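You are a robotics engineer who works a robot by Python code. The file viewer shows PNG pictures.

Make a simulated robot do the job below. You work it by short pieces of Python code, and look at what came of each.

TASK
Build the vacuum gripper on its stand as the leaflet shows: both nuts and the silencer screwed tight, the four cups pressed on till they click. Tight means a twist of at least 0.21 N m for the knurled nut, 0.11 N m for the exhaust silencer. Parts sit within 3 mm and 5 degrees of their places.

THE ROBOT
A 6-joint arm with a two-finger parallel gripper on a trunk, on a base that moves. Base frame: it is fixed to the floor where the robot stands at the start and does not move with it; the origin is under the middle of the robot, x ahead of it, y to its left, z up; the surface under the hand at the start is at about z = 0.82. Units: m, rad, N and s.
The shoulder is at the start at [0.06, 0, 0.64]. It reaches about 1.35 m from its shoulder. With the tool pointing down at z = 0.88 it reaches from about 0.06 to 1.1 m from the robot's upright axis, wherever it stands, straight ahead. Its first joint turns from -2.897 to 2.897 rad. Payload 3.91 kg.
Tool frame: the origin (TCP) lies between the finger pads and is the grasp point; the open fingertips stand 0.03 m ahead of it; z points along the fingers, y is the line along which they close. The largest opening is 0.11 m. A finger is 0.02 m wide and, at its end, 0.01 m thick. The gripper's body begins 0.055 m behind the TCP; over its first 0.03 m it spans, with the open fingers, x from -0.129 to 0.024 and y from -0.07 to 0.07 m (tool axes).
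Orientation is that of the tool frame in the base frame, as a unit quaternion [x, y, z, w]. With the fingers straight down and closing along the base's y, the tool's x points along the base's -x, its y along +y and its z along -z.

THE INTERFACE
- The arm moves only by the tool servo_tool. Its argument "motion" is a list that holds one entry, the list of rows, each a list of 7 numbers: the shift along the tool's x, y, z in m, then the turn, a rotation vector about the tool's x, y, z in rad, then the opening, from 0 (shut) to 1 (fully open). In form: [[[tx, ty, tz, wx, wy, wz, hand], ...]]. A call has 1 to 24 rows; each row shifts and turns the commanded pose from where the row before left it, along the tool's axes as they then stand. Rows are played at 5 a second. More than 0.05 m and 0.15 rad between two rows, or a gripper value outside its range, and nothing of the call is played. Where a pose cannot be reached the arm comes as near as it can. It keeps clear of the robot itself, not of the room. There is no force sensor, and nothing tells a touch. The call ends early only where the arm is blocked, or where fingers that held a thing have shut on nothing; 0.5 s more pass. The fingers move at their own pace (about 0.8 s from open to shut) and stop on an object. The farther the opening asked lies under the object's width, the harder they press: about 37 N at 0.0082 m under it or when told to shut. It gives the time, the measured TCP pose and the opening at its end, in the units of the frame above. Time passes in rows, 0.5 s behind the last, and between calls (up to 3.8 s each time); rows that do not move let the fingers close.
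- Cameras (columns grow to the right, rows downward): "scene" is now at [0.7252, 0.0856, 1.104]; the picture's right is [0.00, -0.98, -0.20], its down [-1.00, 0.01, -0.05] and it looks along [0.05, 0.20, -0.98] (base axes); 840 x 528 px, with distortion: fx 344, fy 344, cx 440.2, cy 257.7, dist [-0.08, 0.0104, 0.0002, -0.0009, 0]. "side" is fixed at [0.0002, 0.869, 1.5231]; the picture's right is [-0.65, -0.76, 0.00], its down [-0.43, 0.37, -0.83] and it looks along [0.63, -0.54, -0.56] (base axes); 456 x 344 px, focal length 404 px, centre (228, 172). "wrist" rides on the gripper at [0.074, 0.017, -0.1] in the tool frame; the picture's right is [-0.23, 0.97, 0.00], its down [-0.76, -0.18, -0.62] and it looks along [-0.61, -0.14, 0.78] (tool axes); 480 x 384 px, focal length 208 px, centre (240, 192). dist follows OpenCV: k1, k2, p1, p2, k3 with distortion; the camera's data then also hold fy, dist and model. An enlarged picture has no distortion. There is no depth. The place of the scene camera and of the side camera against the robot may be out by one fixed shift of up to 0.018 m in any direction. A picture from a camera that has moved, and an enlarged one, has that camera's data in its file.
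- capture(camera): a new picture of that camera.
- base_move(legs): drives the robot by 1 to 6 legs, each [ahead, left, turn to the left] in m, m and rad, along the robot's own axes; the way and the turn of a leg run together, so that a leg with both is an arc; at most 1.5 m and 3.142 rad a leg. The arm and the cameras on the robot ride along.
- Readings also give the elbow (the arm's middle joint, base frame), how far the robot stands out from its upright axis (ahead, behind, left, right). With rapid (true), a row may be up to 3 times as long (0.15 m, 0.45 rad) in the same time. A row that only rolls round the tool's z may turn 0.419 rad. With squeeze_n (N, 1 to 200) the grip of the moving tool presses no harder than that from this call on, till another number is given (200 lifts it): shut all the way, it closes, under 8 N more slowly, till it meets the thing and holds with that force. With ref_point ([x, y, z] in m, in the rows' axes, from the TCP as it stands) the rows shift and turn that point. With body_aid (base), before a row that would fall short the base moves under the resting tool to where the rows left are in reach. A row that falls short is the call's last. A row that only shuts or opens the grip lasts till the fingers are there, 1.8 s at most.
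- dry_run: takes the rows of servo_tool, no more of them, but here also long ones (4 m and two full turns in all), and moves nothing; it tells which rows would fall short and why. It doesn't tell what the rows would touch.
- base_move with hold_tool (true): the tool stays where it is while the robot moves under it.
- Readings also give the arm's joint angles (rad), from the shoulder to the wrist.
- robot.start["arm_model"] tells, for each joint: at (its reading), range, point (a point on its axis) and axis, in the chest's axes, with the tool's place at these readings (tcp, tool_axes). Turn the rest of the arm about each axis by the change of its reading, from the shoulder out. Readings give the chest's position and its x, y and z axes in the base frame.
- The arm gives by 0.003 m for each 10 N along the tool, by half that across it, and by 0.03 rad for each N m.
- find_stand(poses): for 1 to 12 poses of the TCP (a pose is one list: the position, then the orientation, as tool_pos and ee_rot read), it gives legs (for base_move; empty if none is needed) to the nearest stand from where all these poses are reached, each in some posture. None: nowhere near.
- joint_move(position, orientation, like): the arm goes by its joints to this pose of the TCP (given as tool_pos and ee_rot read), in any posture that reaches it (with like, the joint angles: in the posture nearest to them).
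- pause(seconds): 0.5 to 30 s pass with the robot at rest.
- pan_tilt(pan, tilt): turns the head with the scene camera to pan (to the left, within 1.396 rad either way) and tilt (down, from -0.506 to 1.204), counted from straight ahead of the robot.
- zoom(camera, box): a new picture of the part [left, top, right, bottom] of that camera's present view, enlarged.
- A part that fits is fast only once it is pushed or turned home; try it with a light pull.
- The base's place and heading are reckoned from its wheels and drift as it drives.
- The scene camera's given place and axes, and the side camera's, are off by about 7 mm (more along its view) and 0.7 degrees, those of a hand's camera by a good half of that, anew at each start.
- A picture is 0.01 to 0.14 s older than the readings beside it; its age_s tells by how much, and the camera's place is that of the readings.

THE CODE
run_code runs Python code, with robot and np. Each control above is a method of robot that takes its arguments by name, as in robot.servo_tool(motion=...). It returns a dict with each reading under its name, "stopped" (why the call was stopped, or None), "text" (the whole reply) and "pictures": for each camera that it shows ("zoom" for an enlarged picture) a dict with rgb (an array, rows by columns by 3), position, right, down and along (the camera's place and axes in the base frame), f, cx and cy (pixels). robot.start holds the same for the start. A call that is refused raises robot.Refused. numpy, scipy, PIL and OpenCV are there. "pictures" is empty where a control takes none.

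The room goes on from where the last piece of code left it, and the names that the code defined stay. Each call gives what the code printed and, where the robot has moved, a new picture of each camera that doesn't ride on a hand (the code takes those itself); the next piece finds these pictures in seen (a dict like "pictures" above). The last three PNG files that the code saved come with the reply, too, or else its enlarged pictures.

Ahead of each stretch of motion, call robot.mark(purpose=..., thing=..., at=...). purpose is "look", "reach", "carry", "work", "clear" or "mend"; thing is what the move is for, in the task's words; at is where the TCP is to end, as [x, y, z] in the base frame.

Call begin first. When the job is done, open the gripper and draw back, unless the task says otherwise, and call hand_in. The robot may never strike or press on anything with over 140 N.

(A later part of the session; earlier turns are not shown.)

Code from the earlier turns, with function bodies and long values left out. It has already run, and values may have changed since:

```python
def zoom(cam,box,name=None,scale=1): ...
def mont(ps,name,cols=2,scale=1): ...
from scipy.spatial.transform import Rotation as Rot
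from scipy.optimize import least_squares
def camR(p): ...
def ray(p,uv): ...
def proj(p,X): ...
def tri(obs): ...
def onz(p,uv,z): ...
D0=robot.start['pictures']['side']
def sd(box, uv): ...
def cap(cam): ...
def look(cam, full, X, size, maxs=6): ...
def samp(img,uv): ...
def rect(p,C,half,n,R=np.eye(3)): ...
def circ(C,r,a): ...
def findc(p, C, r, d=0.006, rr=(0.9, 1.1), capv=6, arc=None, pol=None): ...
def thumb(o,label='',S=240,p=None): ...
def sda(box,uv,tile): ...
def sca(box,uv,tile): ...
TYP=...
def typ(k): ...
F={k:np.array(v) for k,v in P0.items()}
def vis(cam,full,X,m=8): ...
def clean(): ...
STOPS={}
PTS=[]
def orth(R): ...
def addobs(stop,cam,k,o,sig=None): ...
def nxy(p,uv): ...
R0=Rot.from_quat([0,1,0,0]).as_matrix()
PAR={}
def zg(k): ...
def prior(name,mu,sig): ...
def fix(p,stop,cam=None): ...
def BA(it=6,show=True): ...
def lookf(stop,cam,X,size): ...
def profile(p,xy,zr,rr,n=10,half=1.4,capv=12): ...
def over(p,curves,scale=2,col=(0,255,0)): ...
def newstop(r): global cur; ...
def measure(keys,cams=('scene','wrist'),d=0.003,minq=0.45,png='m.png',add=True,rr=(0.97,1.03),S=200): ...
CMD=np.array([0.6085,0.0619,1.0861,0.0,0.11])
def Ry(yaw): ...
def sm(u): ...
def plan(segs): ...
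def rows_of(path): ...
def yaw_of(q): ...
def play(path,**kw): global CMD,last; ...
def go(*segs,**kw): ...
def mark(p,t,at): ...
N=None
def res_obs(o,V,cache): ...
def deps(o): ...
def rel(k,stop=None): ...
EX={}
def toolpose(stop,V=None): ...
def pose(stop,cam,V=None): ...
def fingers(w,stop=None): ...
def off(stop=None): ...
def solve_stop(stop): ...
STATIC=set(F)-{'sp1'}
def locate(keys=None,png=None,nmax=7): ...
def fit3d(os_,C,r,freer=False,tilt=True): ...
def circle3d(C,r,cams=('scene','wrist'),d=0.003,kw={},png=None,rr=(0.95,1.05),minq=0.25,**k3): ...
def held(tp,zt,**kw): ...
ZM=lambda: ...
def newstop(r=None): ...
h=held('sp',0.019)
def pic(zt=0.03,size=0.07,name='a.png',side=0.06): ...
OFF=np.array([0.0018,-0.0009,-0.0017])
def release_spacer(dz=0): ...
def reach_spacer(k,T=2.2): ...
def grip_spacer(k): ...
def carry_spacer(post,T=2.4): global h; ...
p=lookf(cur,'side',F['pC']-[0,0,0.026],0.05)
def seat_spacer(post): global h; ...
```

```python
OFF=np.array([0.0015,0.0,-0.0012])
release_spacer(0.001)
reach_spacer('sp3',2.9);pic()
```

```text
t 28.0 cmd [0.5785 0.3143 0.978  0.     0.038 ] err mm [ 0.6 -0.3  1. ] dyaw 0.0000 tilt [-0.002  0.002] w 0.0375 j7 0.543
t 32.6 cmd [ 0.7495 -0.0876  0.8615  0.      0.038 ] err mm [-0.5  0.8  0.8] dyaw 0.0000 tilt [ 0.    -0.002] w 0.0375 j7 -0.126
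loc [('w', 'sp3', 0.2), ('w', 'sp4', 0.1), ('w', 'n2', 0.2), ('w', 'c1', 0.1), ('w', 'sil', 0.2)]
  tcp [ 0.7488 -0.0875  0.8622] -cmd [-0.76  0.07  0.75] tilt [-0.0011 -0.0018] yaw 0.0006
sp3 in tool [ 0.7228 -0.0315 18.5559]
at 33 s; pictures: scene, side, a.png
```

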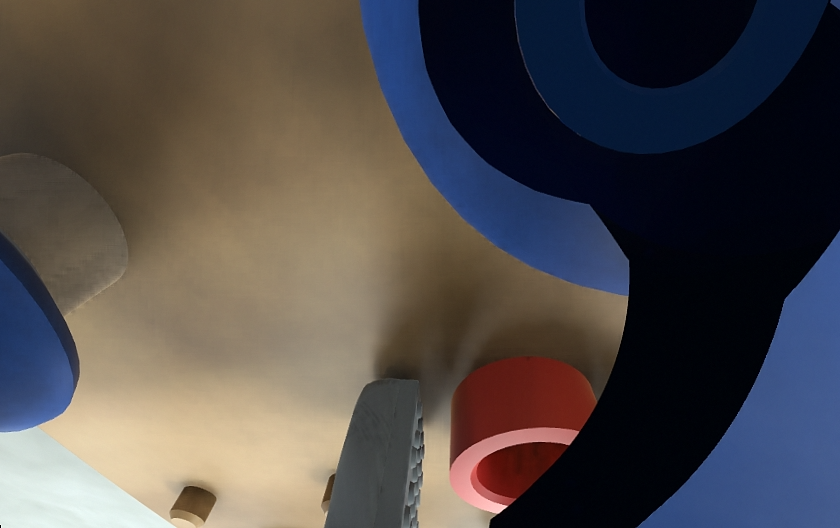

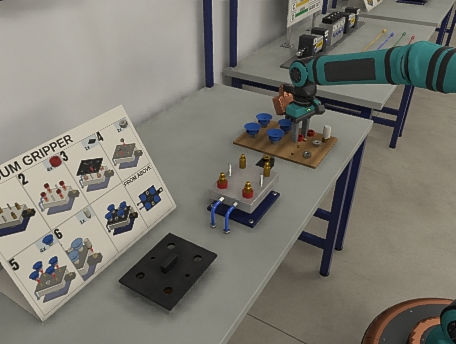

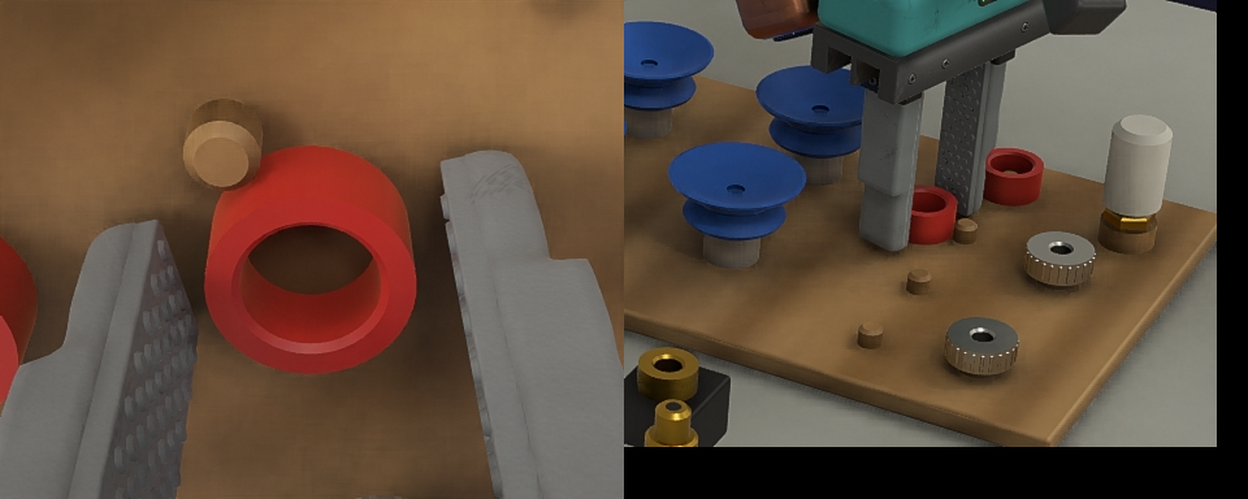

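```python
STATIC.discard('sp3')
go(([N,N,N,N,0.0],0.2,0),squeeze_n=15);assert 0.025<last['width']<0.029
carry_spacer('pA',2.4)
assert np.linalg.norm((F['pA']-h[:3])[:2])<0.003 and np.linalg.norm(h[3:5])<0.02
def seat_spacer(post):
    global h
    tg=CMD[:3]+np.r_[F[post][:2],0]-h[:3]+[-0.0002,0,0];tg[2]=ZM()+0.0143+rel(h[:3])[2]-0.0021
    mark('carry','red spacer',tg)
    go(([tg[0],tg[1],N,N,N],0.4,0),([N,N,tg[2],N,N],1.4,0.4))
    newstop();locate();h=held('sp',0.019);g=h[2]-0.014-ZM();print('gap under spacer',g*1e3,(F[post]-h[:3])*1e3);return g
g=seat_spacer('pA');pic()
```

```text
t 33.6 cmd [ 0.7495 -0.0876  0.8615  0.      0.    ] err mm [-0.1  0.8  0.6] dyaw 0.0000 tilt [-0.002  0.   ] w 0.0273 j7 -0.126
t 37.7 cmd [0.6801 0.2377 0.9728 0.     0.    ] err mm [-0.2 -1.5  1.9] dyaw -0.0000 tilt [-0.002 -0.002] w 0.0273 j7 0.367
loc [('w', 'sA', 0.3), ('w', 'pB', 0.4), ('w', 'port', 0.2), ('w', 'pC', 0.2), ('s', 'sA', 0.4), ('s', 'port', 0.2), ('s', 'pC', 0.8)]
  tcp [0.679  0.2374 0.9749] -cmd [-1.18 -0.26  2.09] tilt [-0.0027 -0.0019] yaw 0.0005
held [0.6781 0.2375 0.9563] in tool [ 0.77  0.06 18.65] lean [-0.0017 -0.0018] rms 0.22 [('scene', 0.93), ('wrist', 0.87)]
to post [  0.5037   0.2367 -21.4419]
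t 39.4 cmd [0.6805 0.2379 0.9254 0.     0.    ] err mm [0.9 0.3 1.1] dyaw 0.0000 tilt [-0.002  0.   ] w 0.0273 j7 0.367
loc [('w', 'pA', 0.3), ('w', 'sA', 0.3), ('w', 'pB', 0.3), ('w', 'port', 0.1), ('w', 'pC', 0.3)]
  tcp [0.6801 0.2382 0.9279] -cmd [-0.35  0.22  2.46] tilt [-0.005  -0.0034] yaw 0.0005
held [0.679  0.2382 0.91  ] in tool [ 0.97  0.1  17.83] lean [-0.0046  0.0122] rms 0.29 [('scene', 0.45), ('wrist', 0.6)]
gap under spacer 1.4847378849758286 [-0.4003 -0.4959 24.8153]
at 39 s; pictures: scene, side, a.png
```

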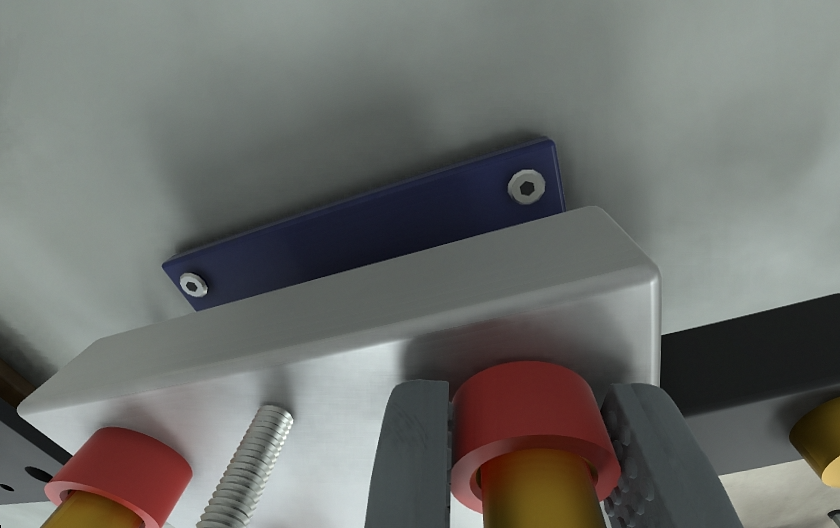

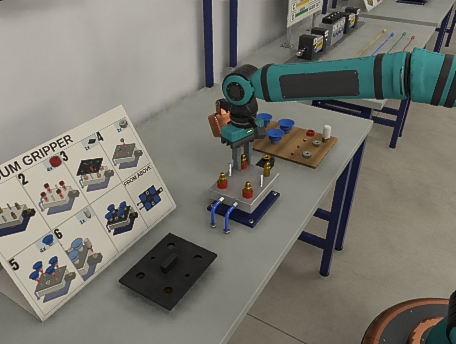

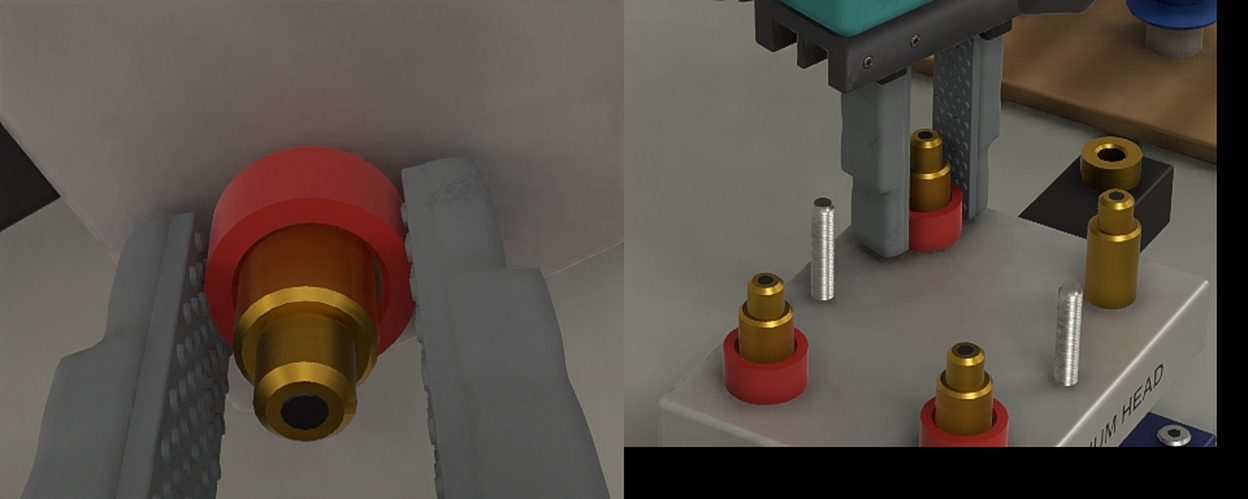

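```python
OFF=np.array([0.0010,0.0,-0.0012])
release_spacer(0.001)
reach_spacer('sp4',2.6);pic()
```

```text
t 41.7 cmd [0.6805 0.2379 0.978  0.     0.038 ] err mm [-0.4 -0.   1.8] dyaw 0.0000 tilt [-0.002  0.   ] w 0.0382 j7 0.367
t 45.8 cmd [ 0.7463 -0.1428  0.8615  0.      0.038 ] err mm [-0.2 -1.6 -1. ] dyaw 0.0000 tilt [-0.002  0.   ] w 0.0382 j7 -0.206
loc [('w', 'sp4', 0.2), ('w', 'sil', 0.1), ('w', 'n2', 0.3), ('w', 'c1', 0.1), ('s', 'sp4', 0.3)]
  tcp [ 0.7456 -0.1441  0.8611] -cmd [-0.77 -1.29 -0.42] tilt [-0.004 -0.001] yaw 0.0011
sp4 in tool [ 0.1633  1.3038 17.3826]
at 46 s; pictures: scene, side, a.png
```

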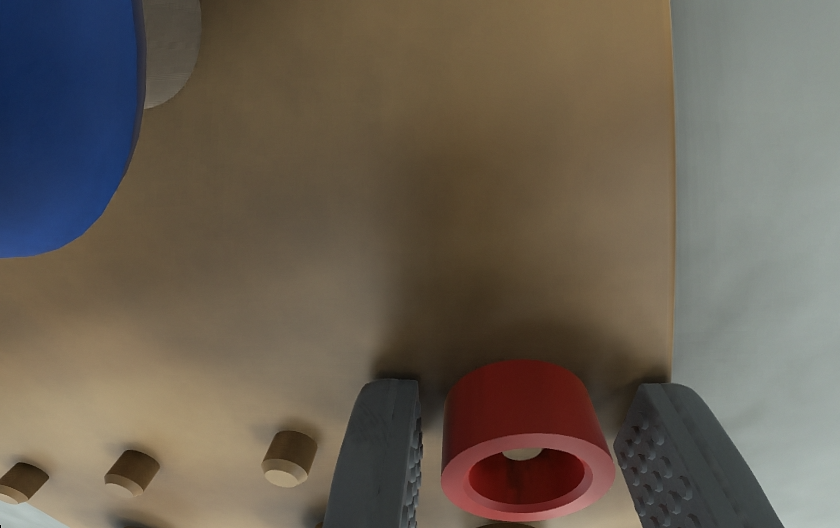

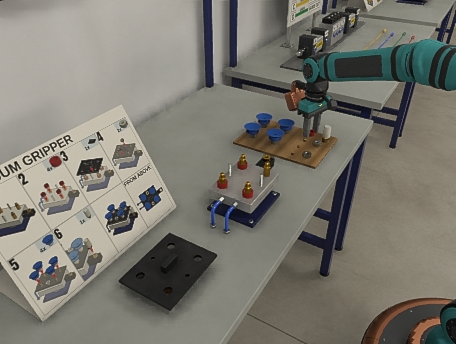

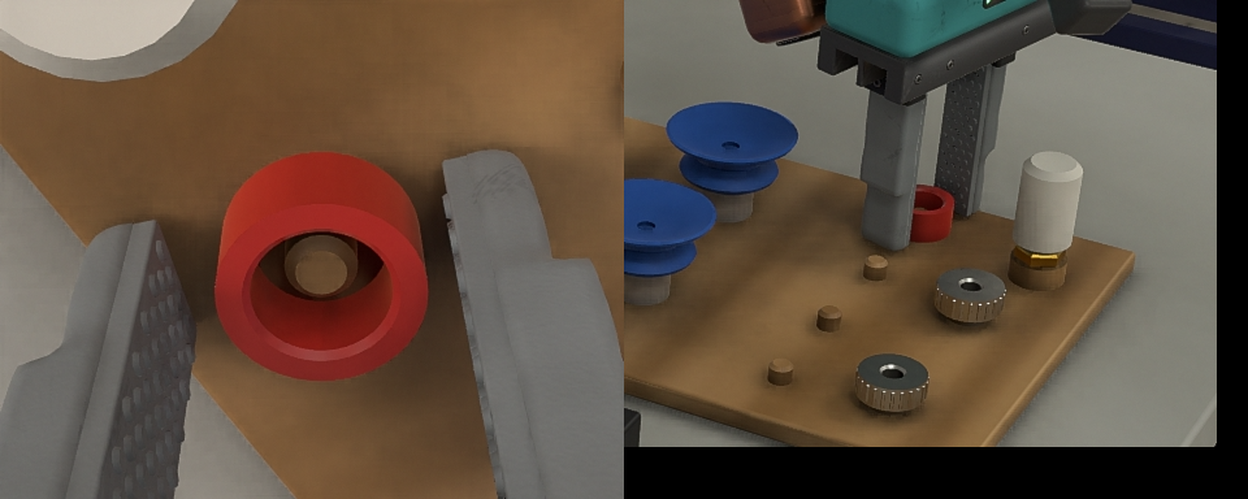

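```python
grip_spacer('sp4');carry_spacer('pB',2.6)
assert np.linalg.norm((F['pB']-h[:3])[:2])<0.003 and np.linalg.norm(h[3:5])<0.02
g=seat_spacer('pB');pic()
BA(3,show=False)
PC=np.mean([F[k] for k in('hA','hB','hC','hD')],0);SC=np.mean([F[k] for k in('pA','pB','pC','pD')],0)
def yaw4(a,b,c,d):
    u=F[a]-F[b]+F[c]-F[d];v=F[c]-F[a]+F[d]-F[b];return np.arctan2(u[1],u[0]),np.arctan2(-v[0],v[1]),np.linalg.norm(u)/2,np.linalg.norm(v)/2
print(PC,yaw4('hA','hB','hC','hD'),SC,yaw4('pA','pB','pC','pD'))
def box(C,yaw,a,b,z0,z1,n=14):
    R=Rot.from_rotvec([0,0,yaw]).as_matrix();L=np.linspace(0,1,n)[:,None];cs=[np.array([x,y,0]) for x,y in((a,b),(-a,b),(-a,-b),(a,-b))];ed=[]
    for i in range(4):
        for z in(z0,z1): ed.append(cs[i]+L*(cs[(i+1)%4]-cs[i])+[0,0,z])
        ed.append(cs[i]+[0,0,z0]+L[::2]*[0,0,z1-z0])
    return [C+e@R.T for e in ed]
def bright(p,g=0.55):
    q=dict(p);q['rgb']=(255*(p['rgb']/255.)**g).astype(np.uint8);return q
py=yaw4('hA','hB','hC','hD')[1]
p=lookf(cur,'side',PC,0.13)
mont([over(bright(p),box(PC,py,0.006,0.018,0,0.016)+box(PC,py,0.064,0.08,-0.008,0,40),3)],'b.png',cols=1);clean()
```

```text
t 46.9 cmd [ 0.7461 -0.1415  0.8631  0.      0.    ] err mm [-0.6  0.5 -0.8] dyaw -0.0020 tilt [ 0.002 -0.   ] w 0.0267 j7 -0.204
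t 50.9 cmd [0.6092 0.2152 0.9728 0.     0.    ] err mm [1.  1.3 0.3] dyaw -0.0020 tilt [ 0.002 -0.002] w 0.0267 j7 0.377
loc [('w', 'sB', 0.4), ('w', 'sA', 0.3), ('w', 'pD', 0.3), ('w', 'pC', 0.3), ('s', 'sB', 0.3), ('s', 'port', 0.2), ('s', 'sA', 0.8), ('s', 'pD', 0.9)]
  tcp [0.6096 0.216  0.9735] -cmd [0.44 0.78 0.64] tilt [ 0.0017 -0.001 ] yaw 0.0004
held [0.61   0.2161 0.9546] in tool [-0.39  0.07 18.9 ] lean [-0.007   0.0014] rms 0.70 [('scene', 0.77), ('wrist', 0.35)]
to post [ -1.8561  -0.8235 -19.737 ]
t 52.6 cmd [0.6071 0.2144 0.9256 0.     0.    ] err mm [ 0.9 -0.8  3. ] dyaw 0.0000 tilt [0.    0.002] w 0.0267 j7 0.372
loc [('w', 'pB', 0.3), ('w', 'sB', 0.3), ('w', 'pD', 0.3), ('w', 'pC', 0.2)]
  tcp [0.6076 0.2148 0.9284] -cmd [0.48 0.35 2.71] tilt [-0.0021 -0.0001] yaw 0.0012
held [0.6083 0.2147 0.9075] in tool [-0.8  -0.11 20.83] lean [-0.0024  0.0053] rms 0.32 [('wrist', 0.45)]
gap under spacer -1.013090054008292 [-0.1751  0.5858 27.3131]
median rms 0.17 bad []
[0.5434 0.5742 0.8512] (np.float64(0.30601478302892515), np.float64(0.30862714017103704), np.float64(0.07405727711207835), np.float64(0.1038857499388631)) [0.628  0.276  0.9345] (np.float64(0.30826065215846243), np.float64(0.3083309464508872), np.float64(0.07397634031217307), np.float64(0.10399032215130469))
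at 53 s; pictures: scene, side, a.png, b.png
```

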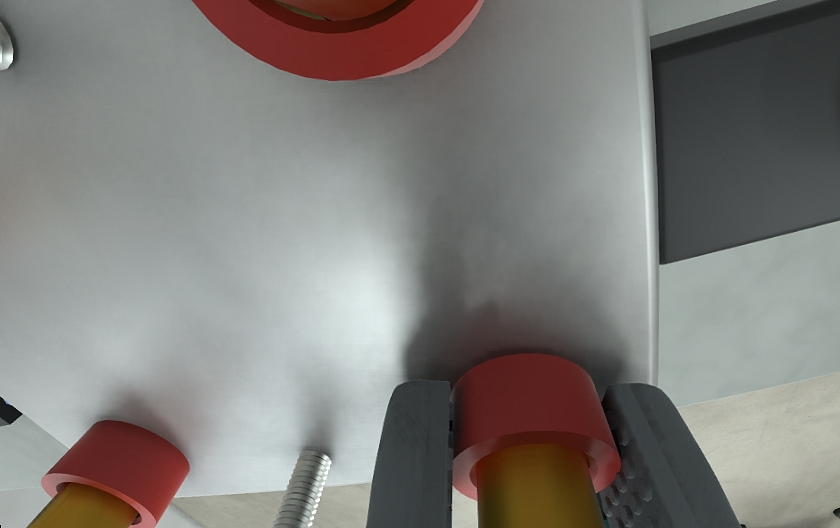

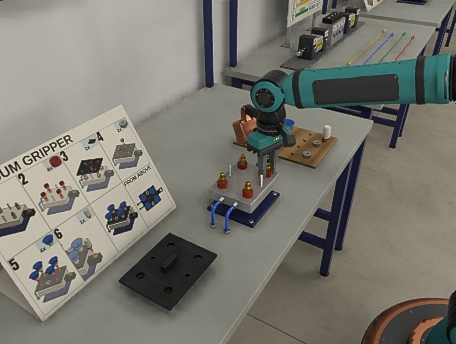

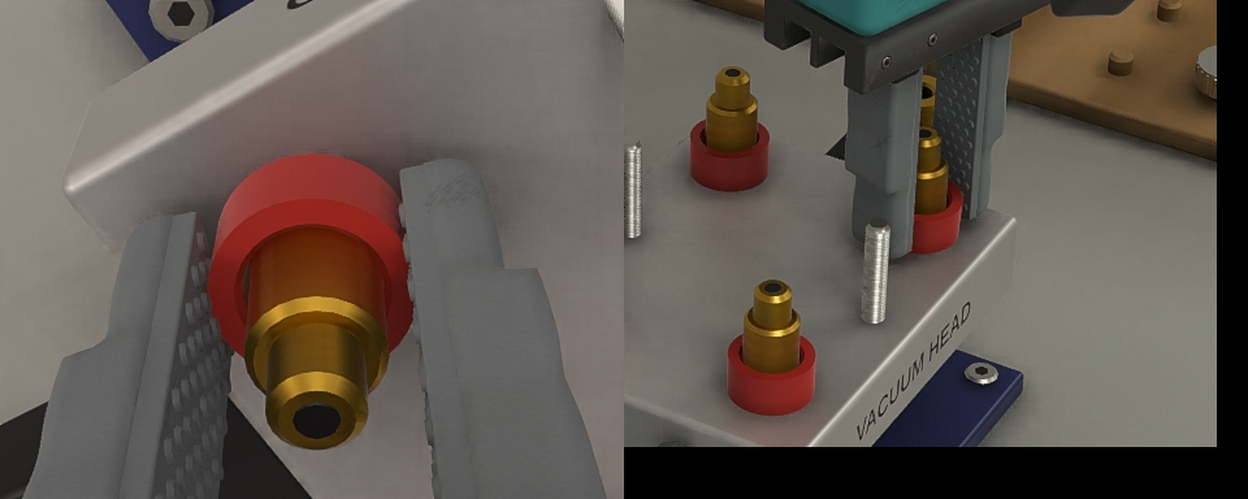

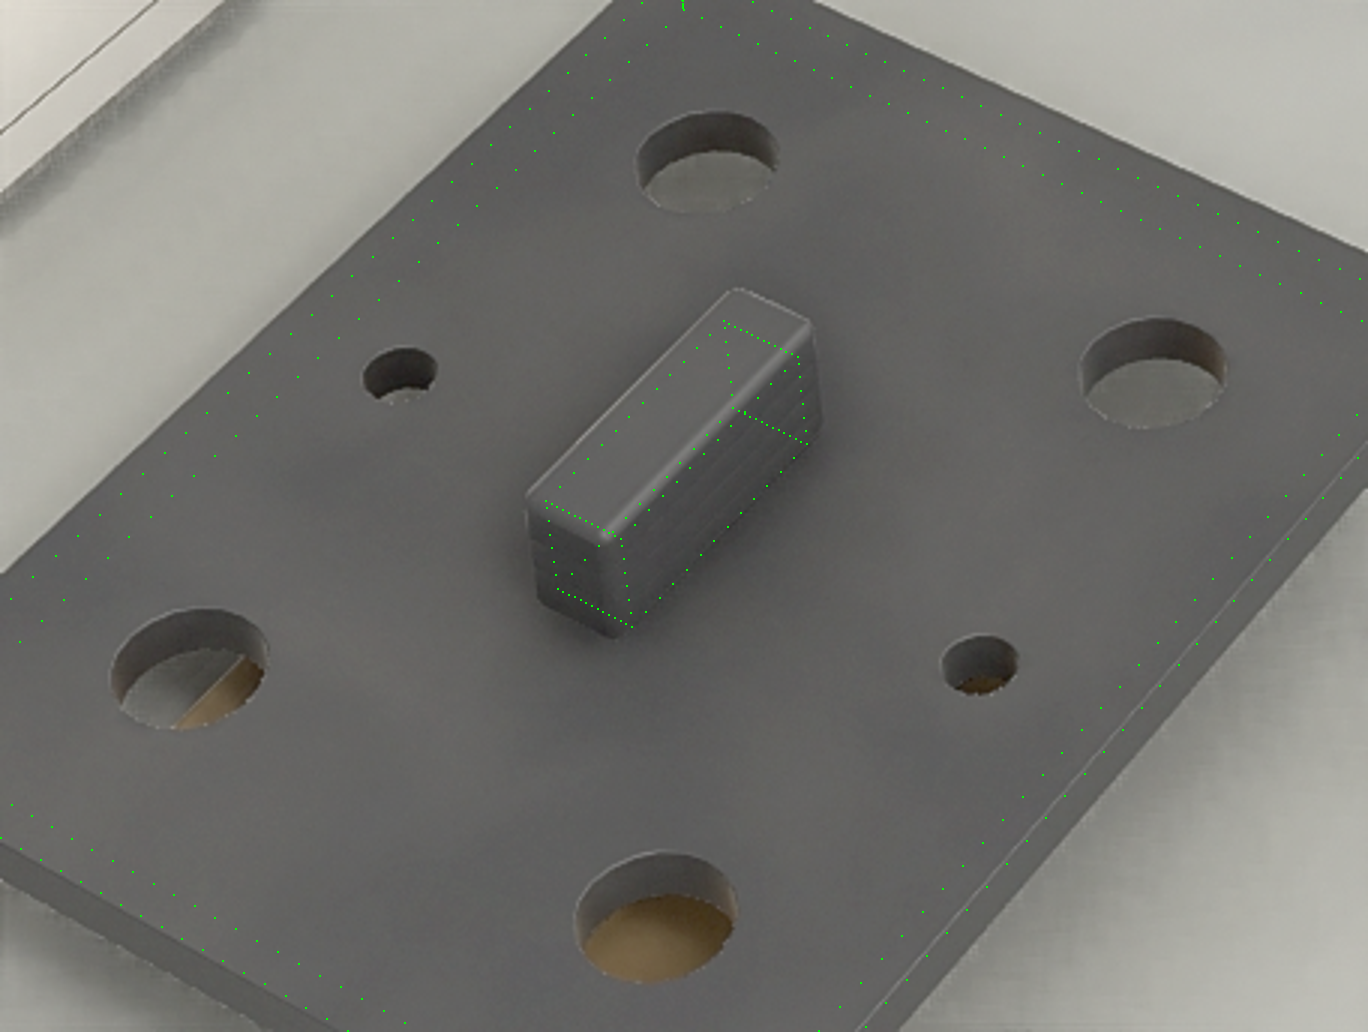

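```python
release_spacer(0.001)
SY=0.3083;OFF=np.array([0.0006,0.0,-0.001])
tg=PC+[0,0,0.0345]+OFF
mark('reach','black plate',tg)
go(([tg[0],tg[1],N,SY+np.pi/2,0.032],3.0,0),([N,N,0.925,N,N],0.9,1.0),([N,N,tg[2],N,N],0.8,0.3)) if False else None
path=plan([([tg[0],tg[1],N,N,0.032],3.2,0),([N,N,N,SY+np.pi/2,N],3.8,3.2),([N,N,0.925,N,N],1.4,1.6),([N,N,tg[2],N,N],0.8,0.4)])
print(robot.dry_run(motion=[rows_of(path)])['text'])
play(path)
newstop();locate(['hA','hB','hC','hD','hsA','hsB','pC','pD'],png='m.png');print(rel(PC)*1e3);pic(size=0.16,side=0.12)
```

```text
t 54.9 cmd [0.6071 0.2144 0.978  0.     0.038 ] err mm [ 1.7 -0.9  1.3] dyaw 0.0000 tilt [-0.002  0.   ] w 0.0376 j7 0.372
every row is in reach
t 59.7 cmd [0.544  0.5742 0.8847 1.8791 0.032 ] err mm [-2.  -0.1  0.3] dyaw -0.0001 tilt [-0.0012 -0.0016] w 0.0317 j7 -1.007
loc [('w', 'hA', 0.4), ('w', 'hB', 0.4), ('w', 'hsA', 0.2), ('w', 'hsB', 0.5)]
  tcp [0.5426 0.5737 0.8841] -cmd [-1.48 -0.57 -0.58] tilt [-0.0009 -0.0023] yaw 1.8790
[-0.3442 -1.0673 32.918 ]
at 60 s; pictures: scene, side, a.png
```

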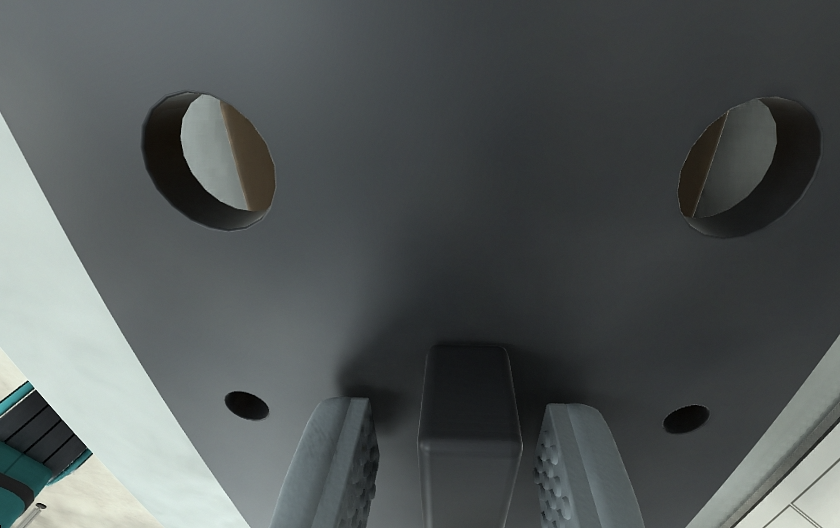

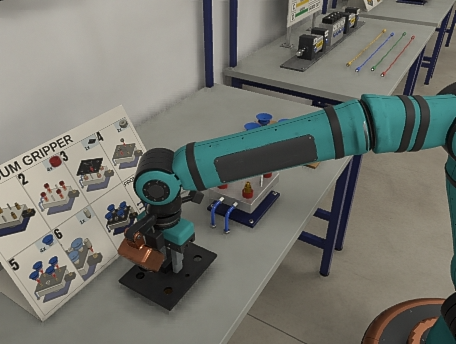

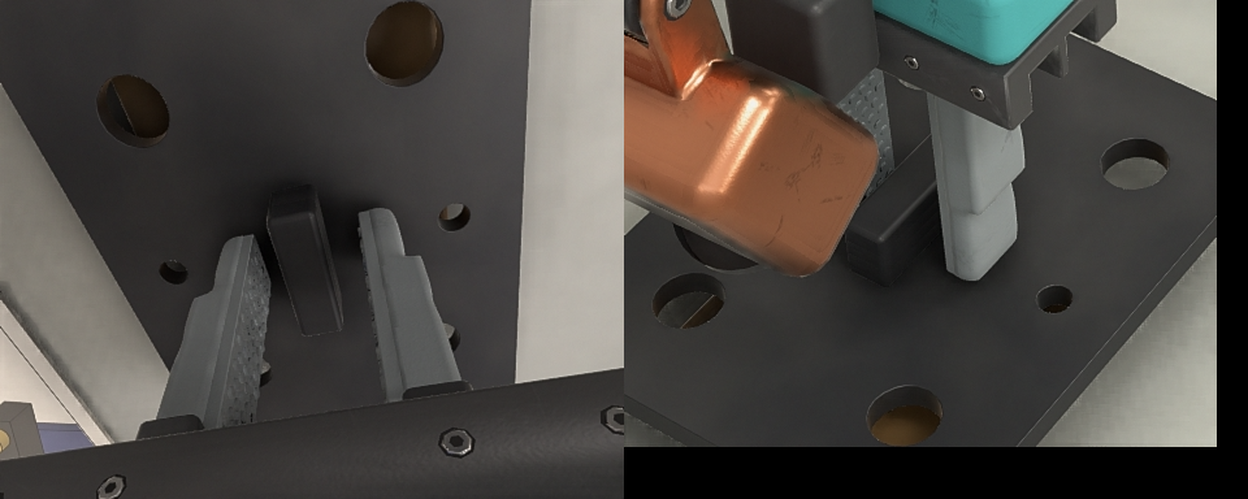

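```python
print(last['text'])
for s in STOPS:
    R=Rot.from_quat(STOPS[s]['q']).as_matrix()
    print(s,R.T@(STOPS[s]['scene']['position']-STOPS[s]['tcp']),R.T@STOPS[s]['scene']['along'],R.T@STOPS[s]['scene']['right'])
tt,RR=toolpose(cur)
mont([lookf(cur,'side',tt+RR@[-0.04,0,-0.09],0.16)],'a.png',cols=1,scale=2.5)
mont([cap('wrist')],'w.png',cols=1,scale=2);clean()
```

```text
time: 59.7
tool_pos: [0.542, 0.5741, 0.885]
ee_rot: [0.807, -0.59, 0.0, 0.001]
width: 0.0317
joint angles: [-0.873, 0.278, 0.0, 1.569, -0.002, 1.295, -1.007]
elbow: [0.1926, 0.1556, 1.1968]
joints allow a turn about the tool's z of: [4.014, -1.92]
robot x, y, heading: [0.0012, -0.0019, 0.001]
stands out: [0.608, 0.305, 0.689, 0.305]
chest position: [0.0612, 0.0011, 0.6393]
chest axes: [[1.0, 0.0, -0.0031], [0.0, 1.0, -0.0026], [0.0031, 0.0026, 1.0]]
head pan, tilt: [0.047, 0.525]
0 [-0.1168  0.0239 -0.0178] [-0.0547  0.2008  0.9781] [ 0.     -0.9796  0.2011]
1 [-0.0488  0.0061 -0.0172] [0.5007 0.0396 0.8647] [-0.0002 -0.9989  0.0459]
2 [-0.0472  0.0052 -0.0162] [0.4999 0.0392 0.8652] [ 0.0001 -0.999   0.0452]
3 [-0.0493  0.0041 -0.0186] [0.5002 0.0391 0.865 ] [ 0.     -0.999   0.0452]
4 [-0.049   0.0055 -0.0172] [0.5013 0.042  0.8643] [-0.0003 -0.9988  0.0488]
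5 [-0.0491  0.0043 -0.0178] [0.4999 0.0421 0.865 ] [-0.0004 -0.9988  0.0489]
6 [-0.0483  0.0053 -0.0177] [0.5004 0.0425 0.8647] [-0.0004 -0.9988  0.0493]
7 [-0.0479  0.0048 -0.0173] [0.5008 0.042  0.8645] [-0.0002 -0.9988  0.0487]
8 [-0.0489  0.0064 -0.0176] [0.5014 0.0386 0.8643] [-0.0002 -0.999   0.0447]
9 [-0.0482  0.0051 -0.0174] [0.5009 0.0405 0.8645] [-0.0002 -0.9989  0.0469]
10 [-0.048   0.0064 -0.0174] [0.5011 0.0405 0.8645] [-0.0003 -0.9989  0.047 ]
11 [-0.0475  0.0054 -0.0171] [0.5015 0.0395 0.8643] [-0.0002 -0.999   0.0458]
12 [-0.048   0.0057 -0.0175] [0.5019 0.0394 0.8641] [-0.0001 -0.999   0.0456]
13 [-0.0482  0.0052 -0.0176] [0.4998 0.04   0.8652] [-0.0023 -0.9989  0.0475]
14 [-0.0485  0.0067 -0.0167] [0.5016 0.0393 0.8642] [-0.0006 -0.999   0.0458]
15 [-0.0483  0.005  -0.0168] [0.5021 0.0388 0.864 ] [-0.0015 -0.999   0.0458]
at 60 s; pictures: a.png, w.png
```

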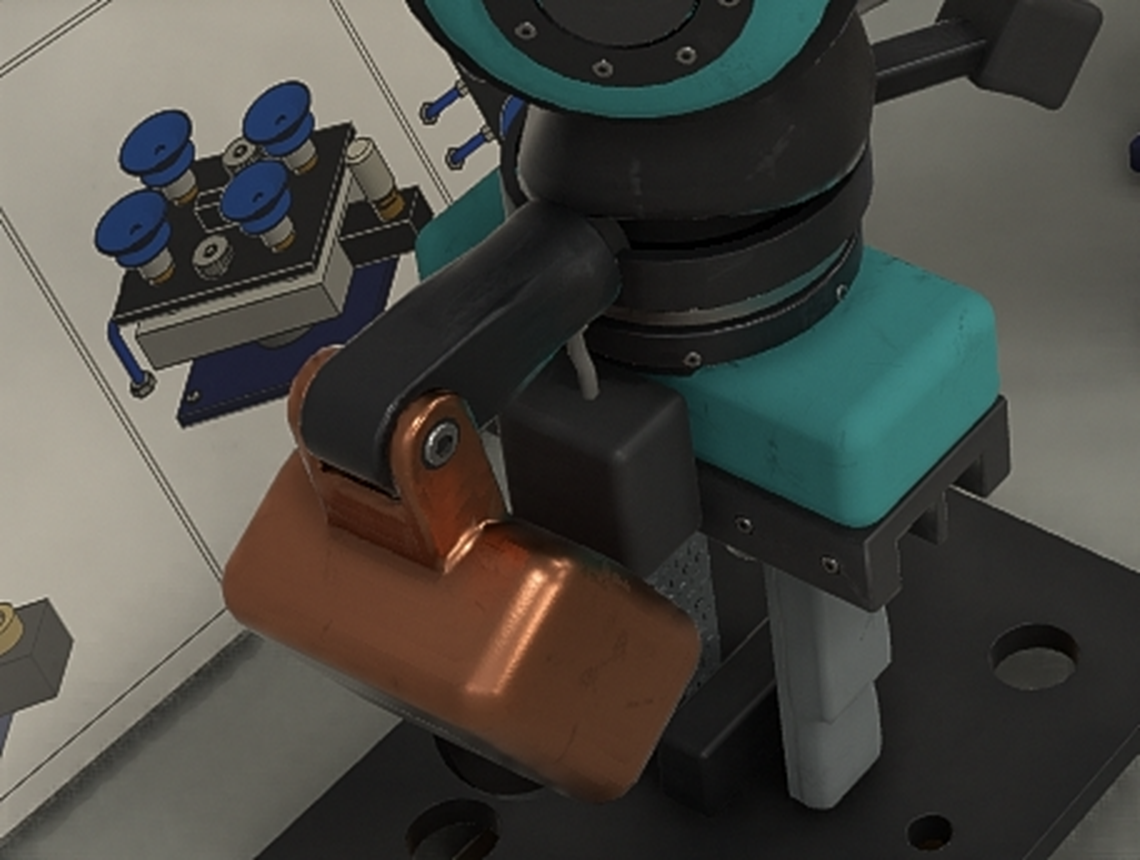

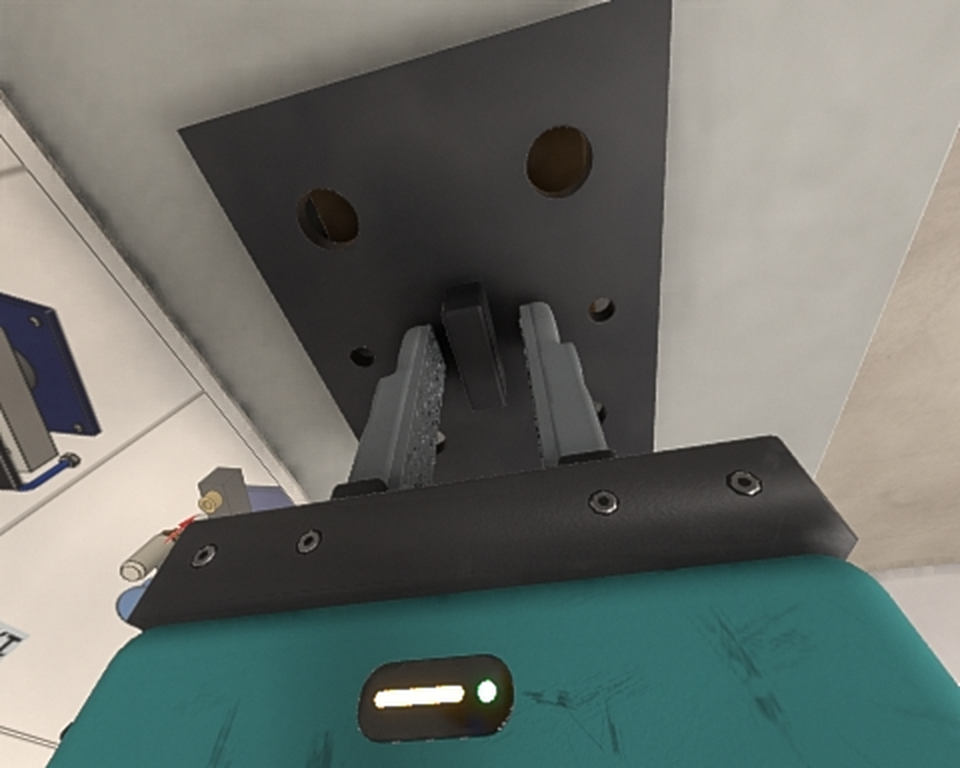

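```python
def pose(stop,cam,V=None):
    g=(lambda n,d=6:V[n] if n in V else np.zeros(d)) if V is not None else (lambda n,d=6:PAR[n]['v'] if n in PAR else np.zeros(d))
    if cam=='side': t,R=D0['position'],D0['_R']
    else:
        tt,RR=toolpose(stop,V);e=EX['scene0' if (cam=='scene' and stop==0) else cam];t=tt+RR@e[0];R=RR@e[1]
        if cam=='scene': b=g('b_scene',3);t=t+b-RR@R0.T@b
    m=g('m_'+cam)+(g('v%s'%stop) if cam=='scene' else 0)
    return t+R@m[:3],R@Rot.from_rotvec(m[3:]).as_matrix()
PAR['b_scene']['sig'][:]=0.015
a,b,c=PAR['fing']['v'];w=last['width']
def f(x):
    PAR['b_scene']['v'][:2]=x;tt,RR=toolpose(cur);p=fix(STOPS[cur]['scene'],cur,'scene')
    return (proj(p,[tt+RR@[-0.01-a,s*(w/2+b),0.03] for s in(1,-1)])-[[369,398],[546,403]]).ravel()
s=least_squares(f,[0,0],x_scale=1e-3);print(s.x,f(s.x))
measure(['hC','hD','hsA','hsB'],cams=('scene',),d=0.002,minq=0.4,rr=(0.97,1.04),S=300)
BA(4,show=False);print(PAR['b_scene'],PAR['v%d'%cur]['v'])
tt,RR=toolpose(cur);mont([over(lookf(cur,'scene',tt+RR@[0,0,0.028],0.04),fingers(w),1.6)],'a.png',cols=1);clean()
PC=np.mean([F[k] for k in('hA','hB','hC','hD')],0);print(rel(PC)*1e3,yaw4('hA','hB','hC','hD'),TYP['h'],TYP['hs'])
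```

```text
[0.0019 0.0085] [-0.965  -0.0048  0.9321  0.4128]
median rms 0.18 bad []
{'v': array([ 0.0016,  0.0084, -0.01  ]), 'mu': array([0., 0., 0.]), 'sig': array([0.015, 0.015, 0.015]), 'sd': array([0.0001, 0.0001, 0.0091])} [-0.      0.     -0.     -0.0001  0.      0.    ]
[-0.4471 -1.1034 33.2261] (np.float64(0.30703732060468714), np.float64(0.3084582555598585), np.float64(0.07408915359248347), np.float64(0.103943931117193)) {'r': np.float64(0.00971216111522815), 'kw': {'capv': 3, 'pol': (0.6, 0.6, 0.6)}} {'r': np.float64(0.004784108205345554), 'kw': {'capv': 3, 'pol': (0.6, 0.6, 0.6)}}
at 60 s; pictures: m.png, a.png
```

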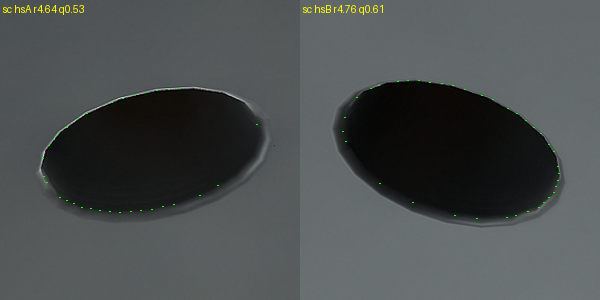

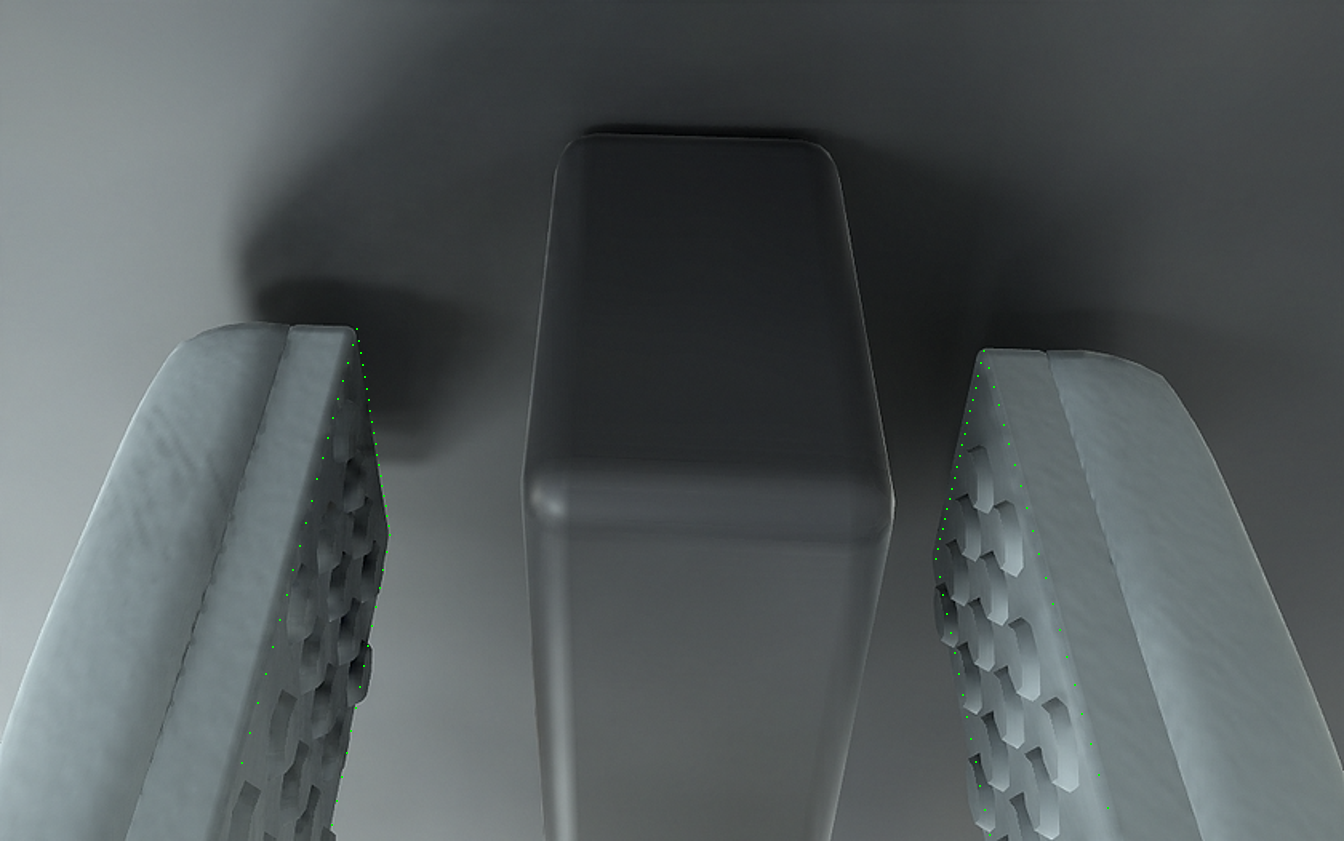

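```python
p=lookf(cur,'scene',tt+RR@[0,0,0.028],0.04)
for uv,X in (((355,325),(-0.01,w/2,0.03)),((981,348),(-0.01,-w/2,0.03)),((390,533),(0.01,w/2,0.03)),((932,560),(0.01,-w/2,0.03))):
    PTS.append(dict(stop=cur,cam='scene',xy=nxy(p,np.array(uv)/1.6),X=np.array(X),sig=0.00015))
p=lookf(cur,'scene',F['hC'],0.03);a0=np.arctan2(*(F['hC'][:2]-p['position'][:2])[::-1])
for th_ in(0.006,0.007,0.008):
    o=findc(p,F['hC']-[0,0,th_],0.0097,d=0.002,rr=(0.97,1.03),arc=(a0-1.1,a0+1.1));print(th_,o and (o['C']-F['hC'],o['r'],o['q']))
SC=np.mean([F[k] for k in('pA','pB','pC','pD')],0)
tg=PC+[0,0,0.0332]+off()
for k in list(STATIC):
    if k[0]=='h': STATIC.discard(k)
go(([tg[0],tg[1],N,N,0.026],0.2,0),([N,N,N,N,0.0],0.2,0),squeeze_n=40)
assert 0.009<last['width']<0.016
hz=SC[2]+0.0332+0.007+0.004
mark('carry','black plate',[SC[0],SC[1],0.948])
go(([N,N,hz+0.02,N,N],1.4,0),([SC[0]+0.0008,SC[1],N,N,N],2.4,0.5),([N,N,hz,N,N],0.8,0.3))
newstop();pic(size=0.16,side=0.14,zt=0.05)
```

```text
0.006 (array([-0.0011,  0.0002, -0.006 ]), np.float64(0.009468576790423447), np.float64(0.93))
0.007 (array([-0.0003,  0.0002, -0.007 ]), np.float64(0.009637850539183573), np.float64(0.79))
0.008 (array([ 0.0004,  0.0003, -0.008 ]), np.float64(0.009839458053829353), np.float64(0.93))
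t 60.4 cmd [0.545  0.5749 0.8847 1.8791 0.    ] err mm [-0.5 -0.2  1. ] dyaw 0.0011 tilt [ 0.0004 -0.0028] w 0.0138 j7 -1.007
t 64.7 cmd [0.6287 0.276  0.9787 1.8791 0.    ] err mm [-0.8  0.3  0.1] dyaw 0.0011 tilt [ 0.0004 -0.0028] w 0.0138 j7 -1.426
at 65 s; pictures: scene, side, a.png
```

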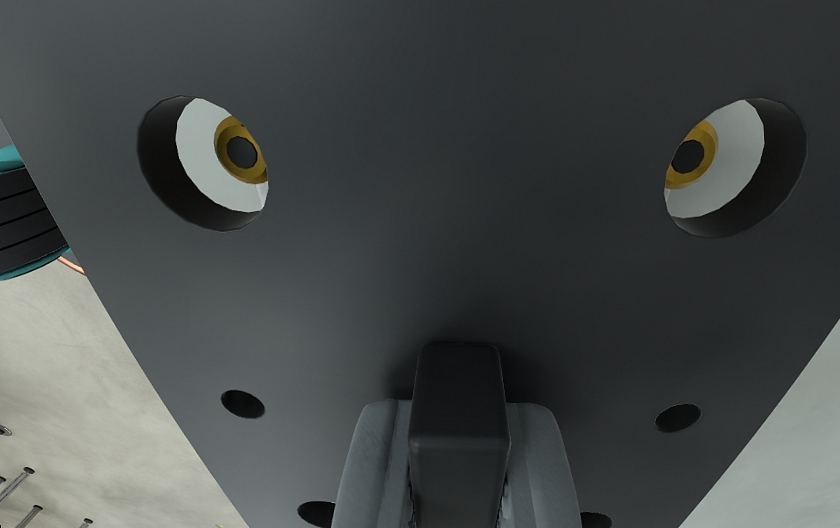

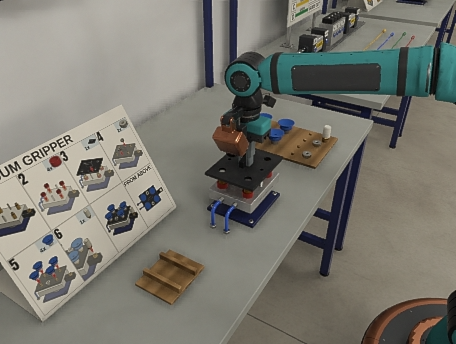

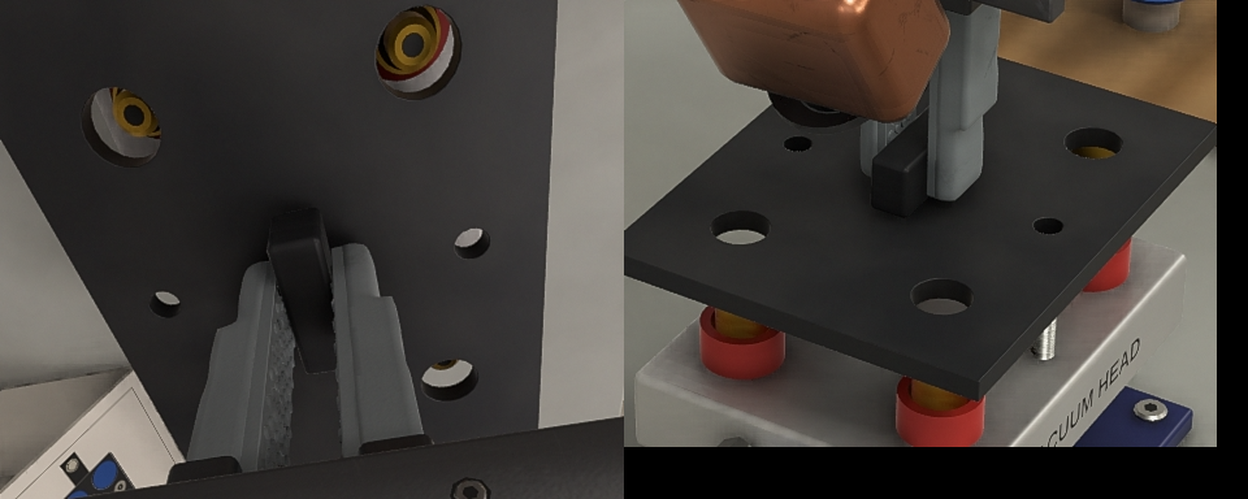

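```python
locate(['pA','pB','pC','pD'],png='m.png')
LOC={'A':(0.037,-0.052),'B':(-0.037,-0.052),'C':(0.037,0.052),'D':(-0.037,0.052),'sA':(0.047,0),'sB':(-0.047,0)}
def platefit(C,sel,th_=0.007,png='p.png'):
    os_=[];th=[]
    for cam,k in sel:
        X=C+Rot.from_rotvec([0,0,SY]).apply([*LOC[k],0]);r=0.0048 if k[0]=='s' else 0.0097
        p=bright(lookf(cur,cam,X,0.03));o=findc(p,X,r,d=0.002,rr=(0.98,1.02),capv=3)
        if o and o['q']>0.3: o['L']=np.array([*LOC[k],0]);o['s']=k[0]=='s';os_.append(o);th.append(thumb(o,cam+k))
    def f(x):
        R=Rot.from_rotvec([x[3],x[4],0]).as_matrix()@Rot.from_rotvec([0,0,SY+x[5]]).as_matrix();n=R[:,2];out=[]
        for o in os_:
            p=o['p'];c=x[:3]+R@o['L'];D=np.c_[o['xy'],np.ones(len(o['xy']))]@camR(p).T;s=((c-p['position'])@n)/(D@n);Q=p['position']+D*s[:,None]-c
            out.append((np.linalg.norm(Q,axis=1)-x[7 if o['s'] else 6])/1e-4)
        return np.concatenate(out)
    s=least_squares(f,[*C,0,0,0,0.0097,0.0048],loss='soft_l1',x_scale=1e-3);mont(th,png,cols=6);clean()
    print('plate - stand mm',(s.x[:3]-SC)*1e3,'rot',s.x[3:6],'r',s.x[6:],'rms mm',np.sqrt(np.mean(s.fun**2))/10);return s.x
tt,RR=toolpose(cur)
x=platefit(tt+RR@[0,0,0.0332],[('wrist',k) for k in('A','B','sA','sB','D')]+[('scene',k) for k in('C','D','sA','sB')]+[('side',k) for k in('B','C','D')])
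```

```text
loc [('w', 'pA', 2.0), ('w', 'pB', 1.0), ('s', 'pC', 0.6), ('s', 'pD', 0.6)]
  tcp [0.6287 0.2765 0.9791] -cmd [-0.04  0.46  0.38] tilt [-0.0038 -0.0079] yaw 1.8792
plate - stand mm [ 0.3006  0.2606 10.7975] rot [-0.0019  0.0018  0.0007] r [0.0097 0.0048] rms mm 0.19612519237493747
at 65 s; pictures: m.png, p.png
```

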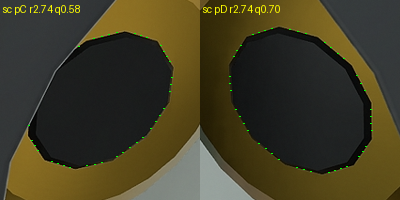

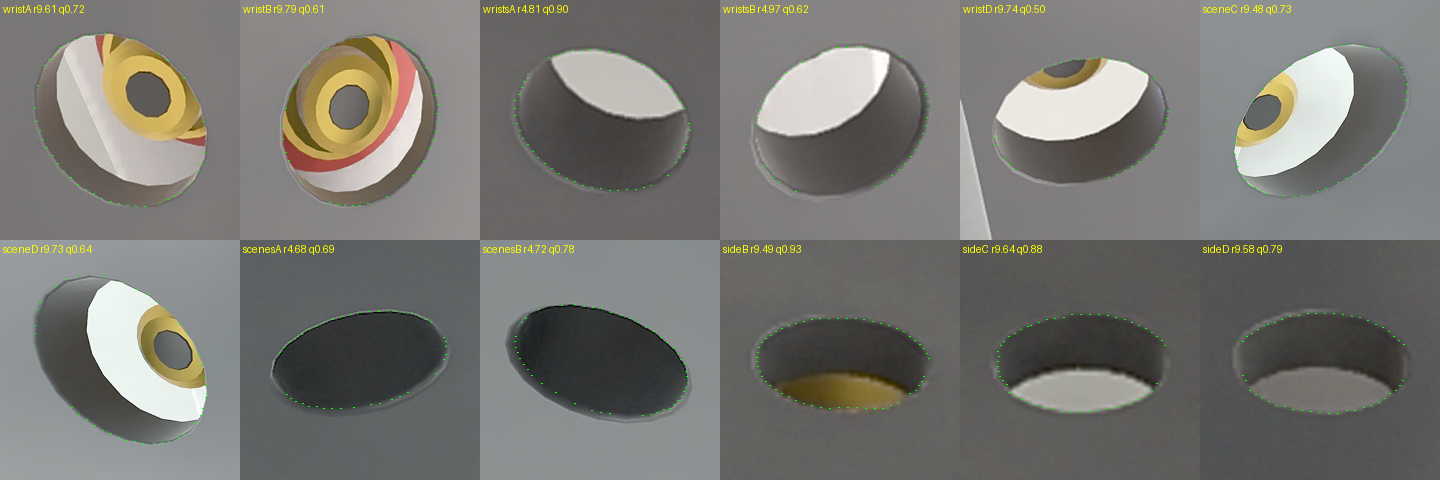

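```python
tg=CMD[:3]+[-0.0003,-0.0003,-0.0305]
mark('carry','black plate',tg)
go(([tg[0],tg[1],N,N,N],0.2,0),([N,N,tg[2],N,N],1.8,0.2),squeeze_n=25)
newstop();locate(['pA','pB','pC','pD','sA','sB'])
tt,RR=toolpose(cur)
x=platefit(tt+RR@[0,0,0.0332],[('wrist',k) for k in('A','B','sA','sB','D')]+[('scene',k) for k in('C','D','sA','sB')]+[('side',k) for k in('B','C','D')])
pic(size=0.16,side=0.14,zt=0.04)
```

```text
t 66.7 cmd [0.6284 0.2757 0.9482 1.8791 0.    ] err mm [-0.2 -0.3  0.5] dyaw -0.0001 tilt [ 0.0004 -0.0028] w 0.0138 j7 -1.426
loc [('w', 'pA', 0.4), ('w', 'pB', 0.3), ('w', 'pD', 0.6), ('w', 'sA', 0.2), ('w', 'sB', 0.4), ('s', 'sA', 0.6)]
  tcp [0.6279 0.2754 0.95  ] -cmd [-0.58 -0.36  1.78] tilt [-0.0023 -0.0035] yaw 1.8792
plate - stand mm [ -0.3527  -0.6656 -18.0376] rot [0.0001 0.0026 0.0004] r [0.0096 0.0049] rms mm 0.5268037676052667
at 67 s; pictures: scene, side, p.png, a.png
```

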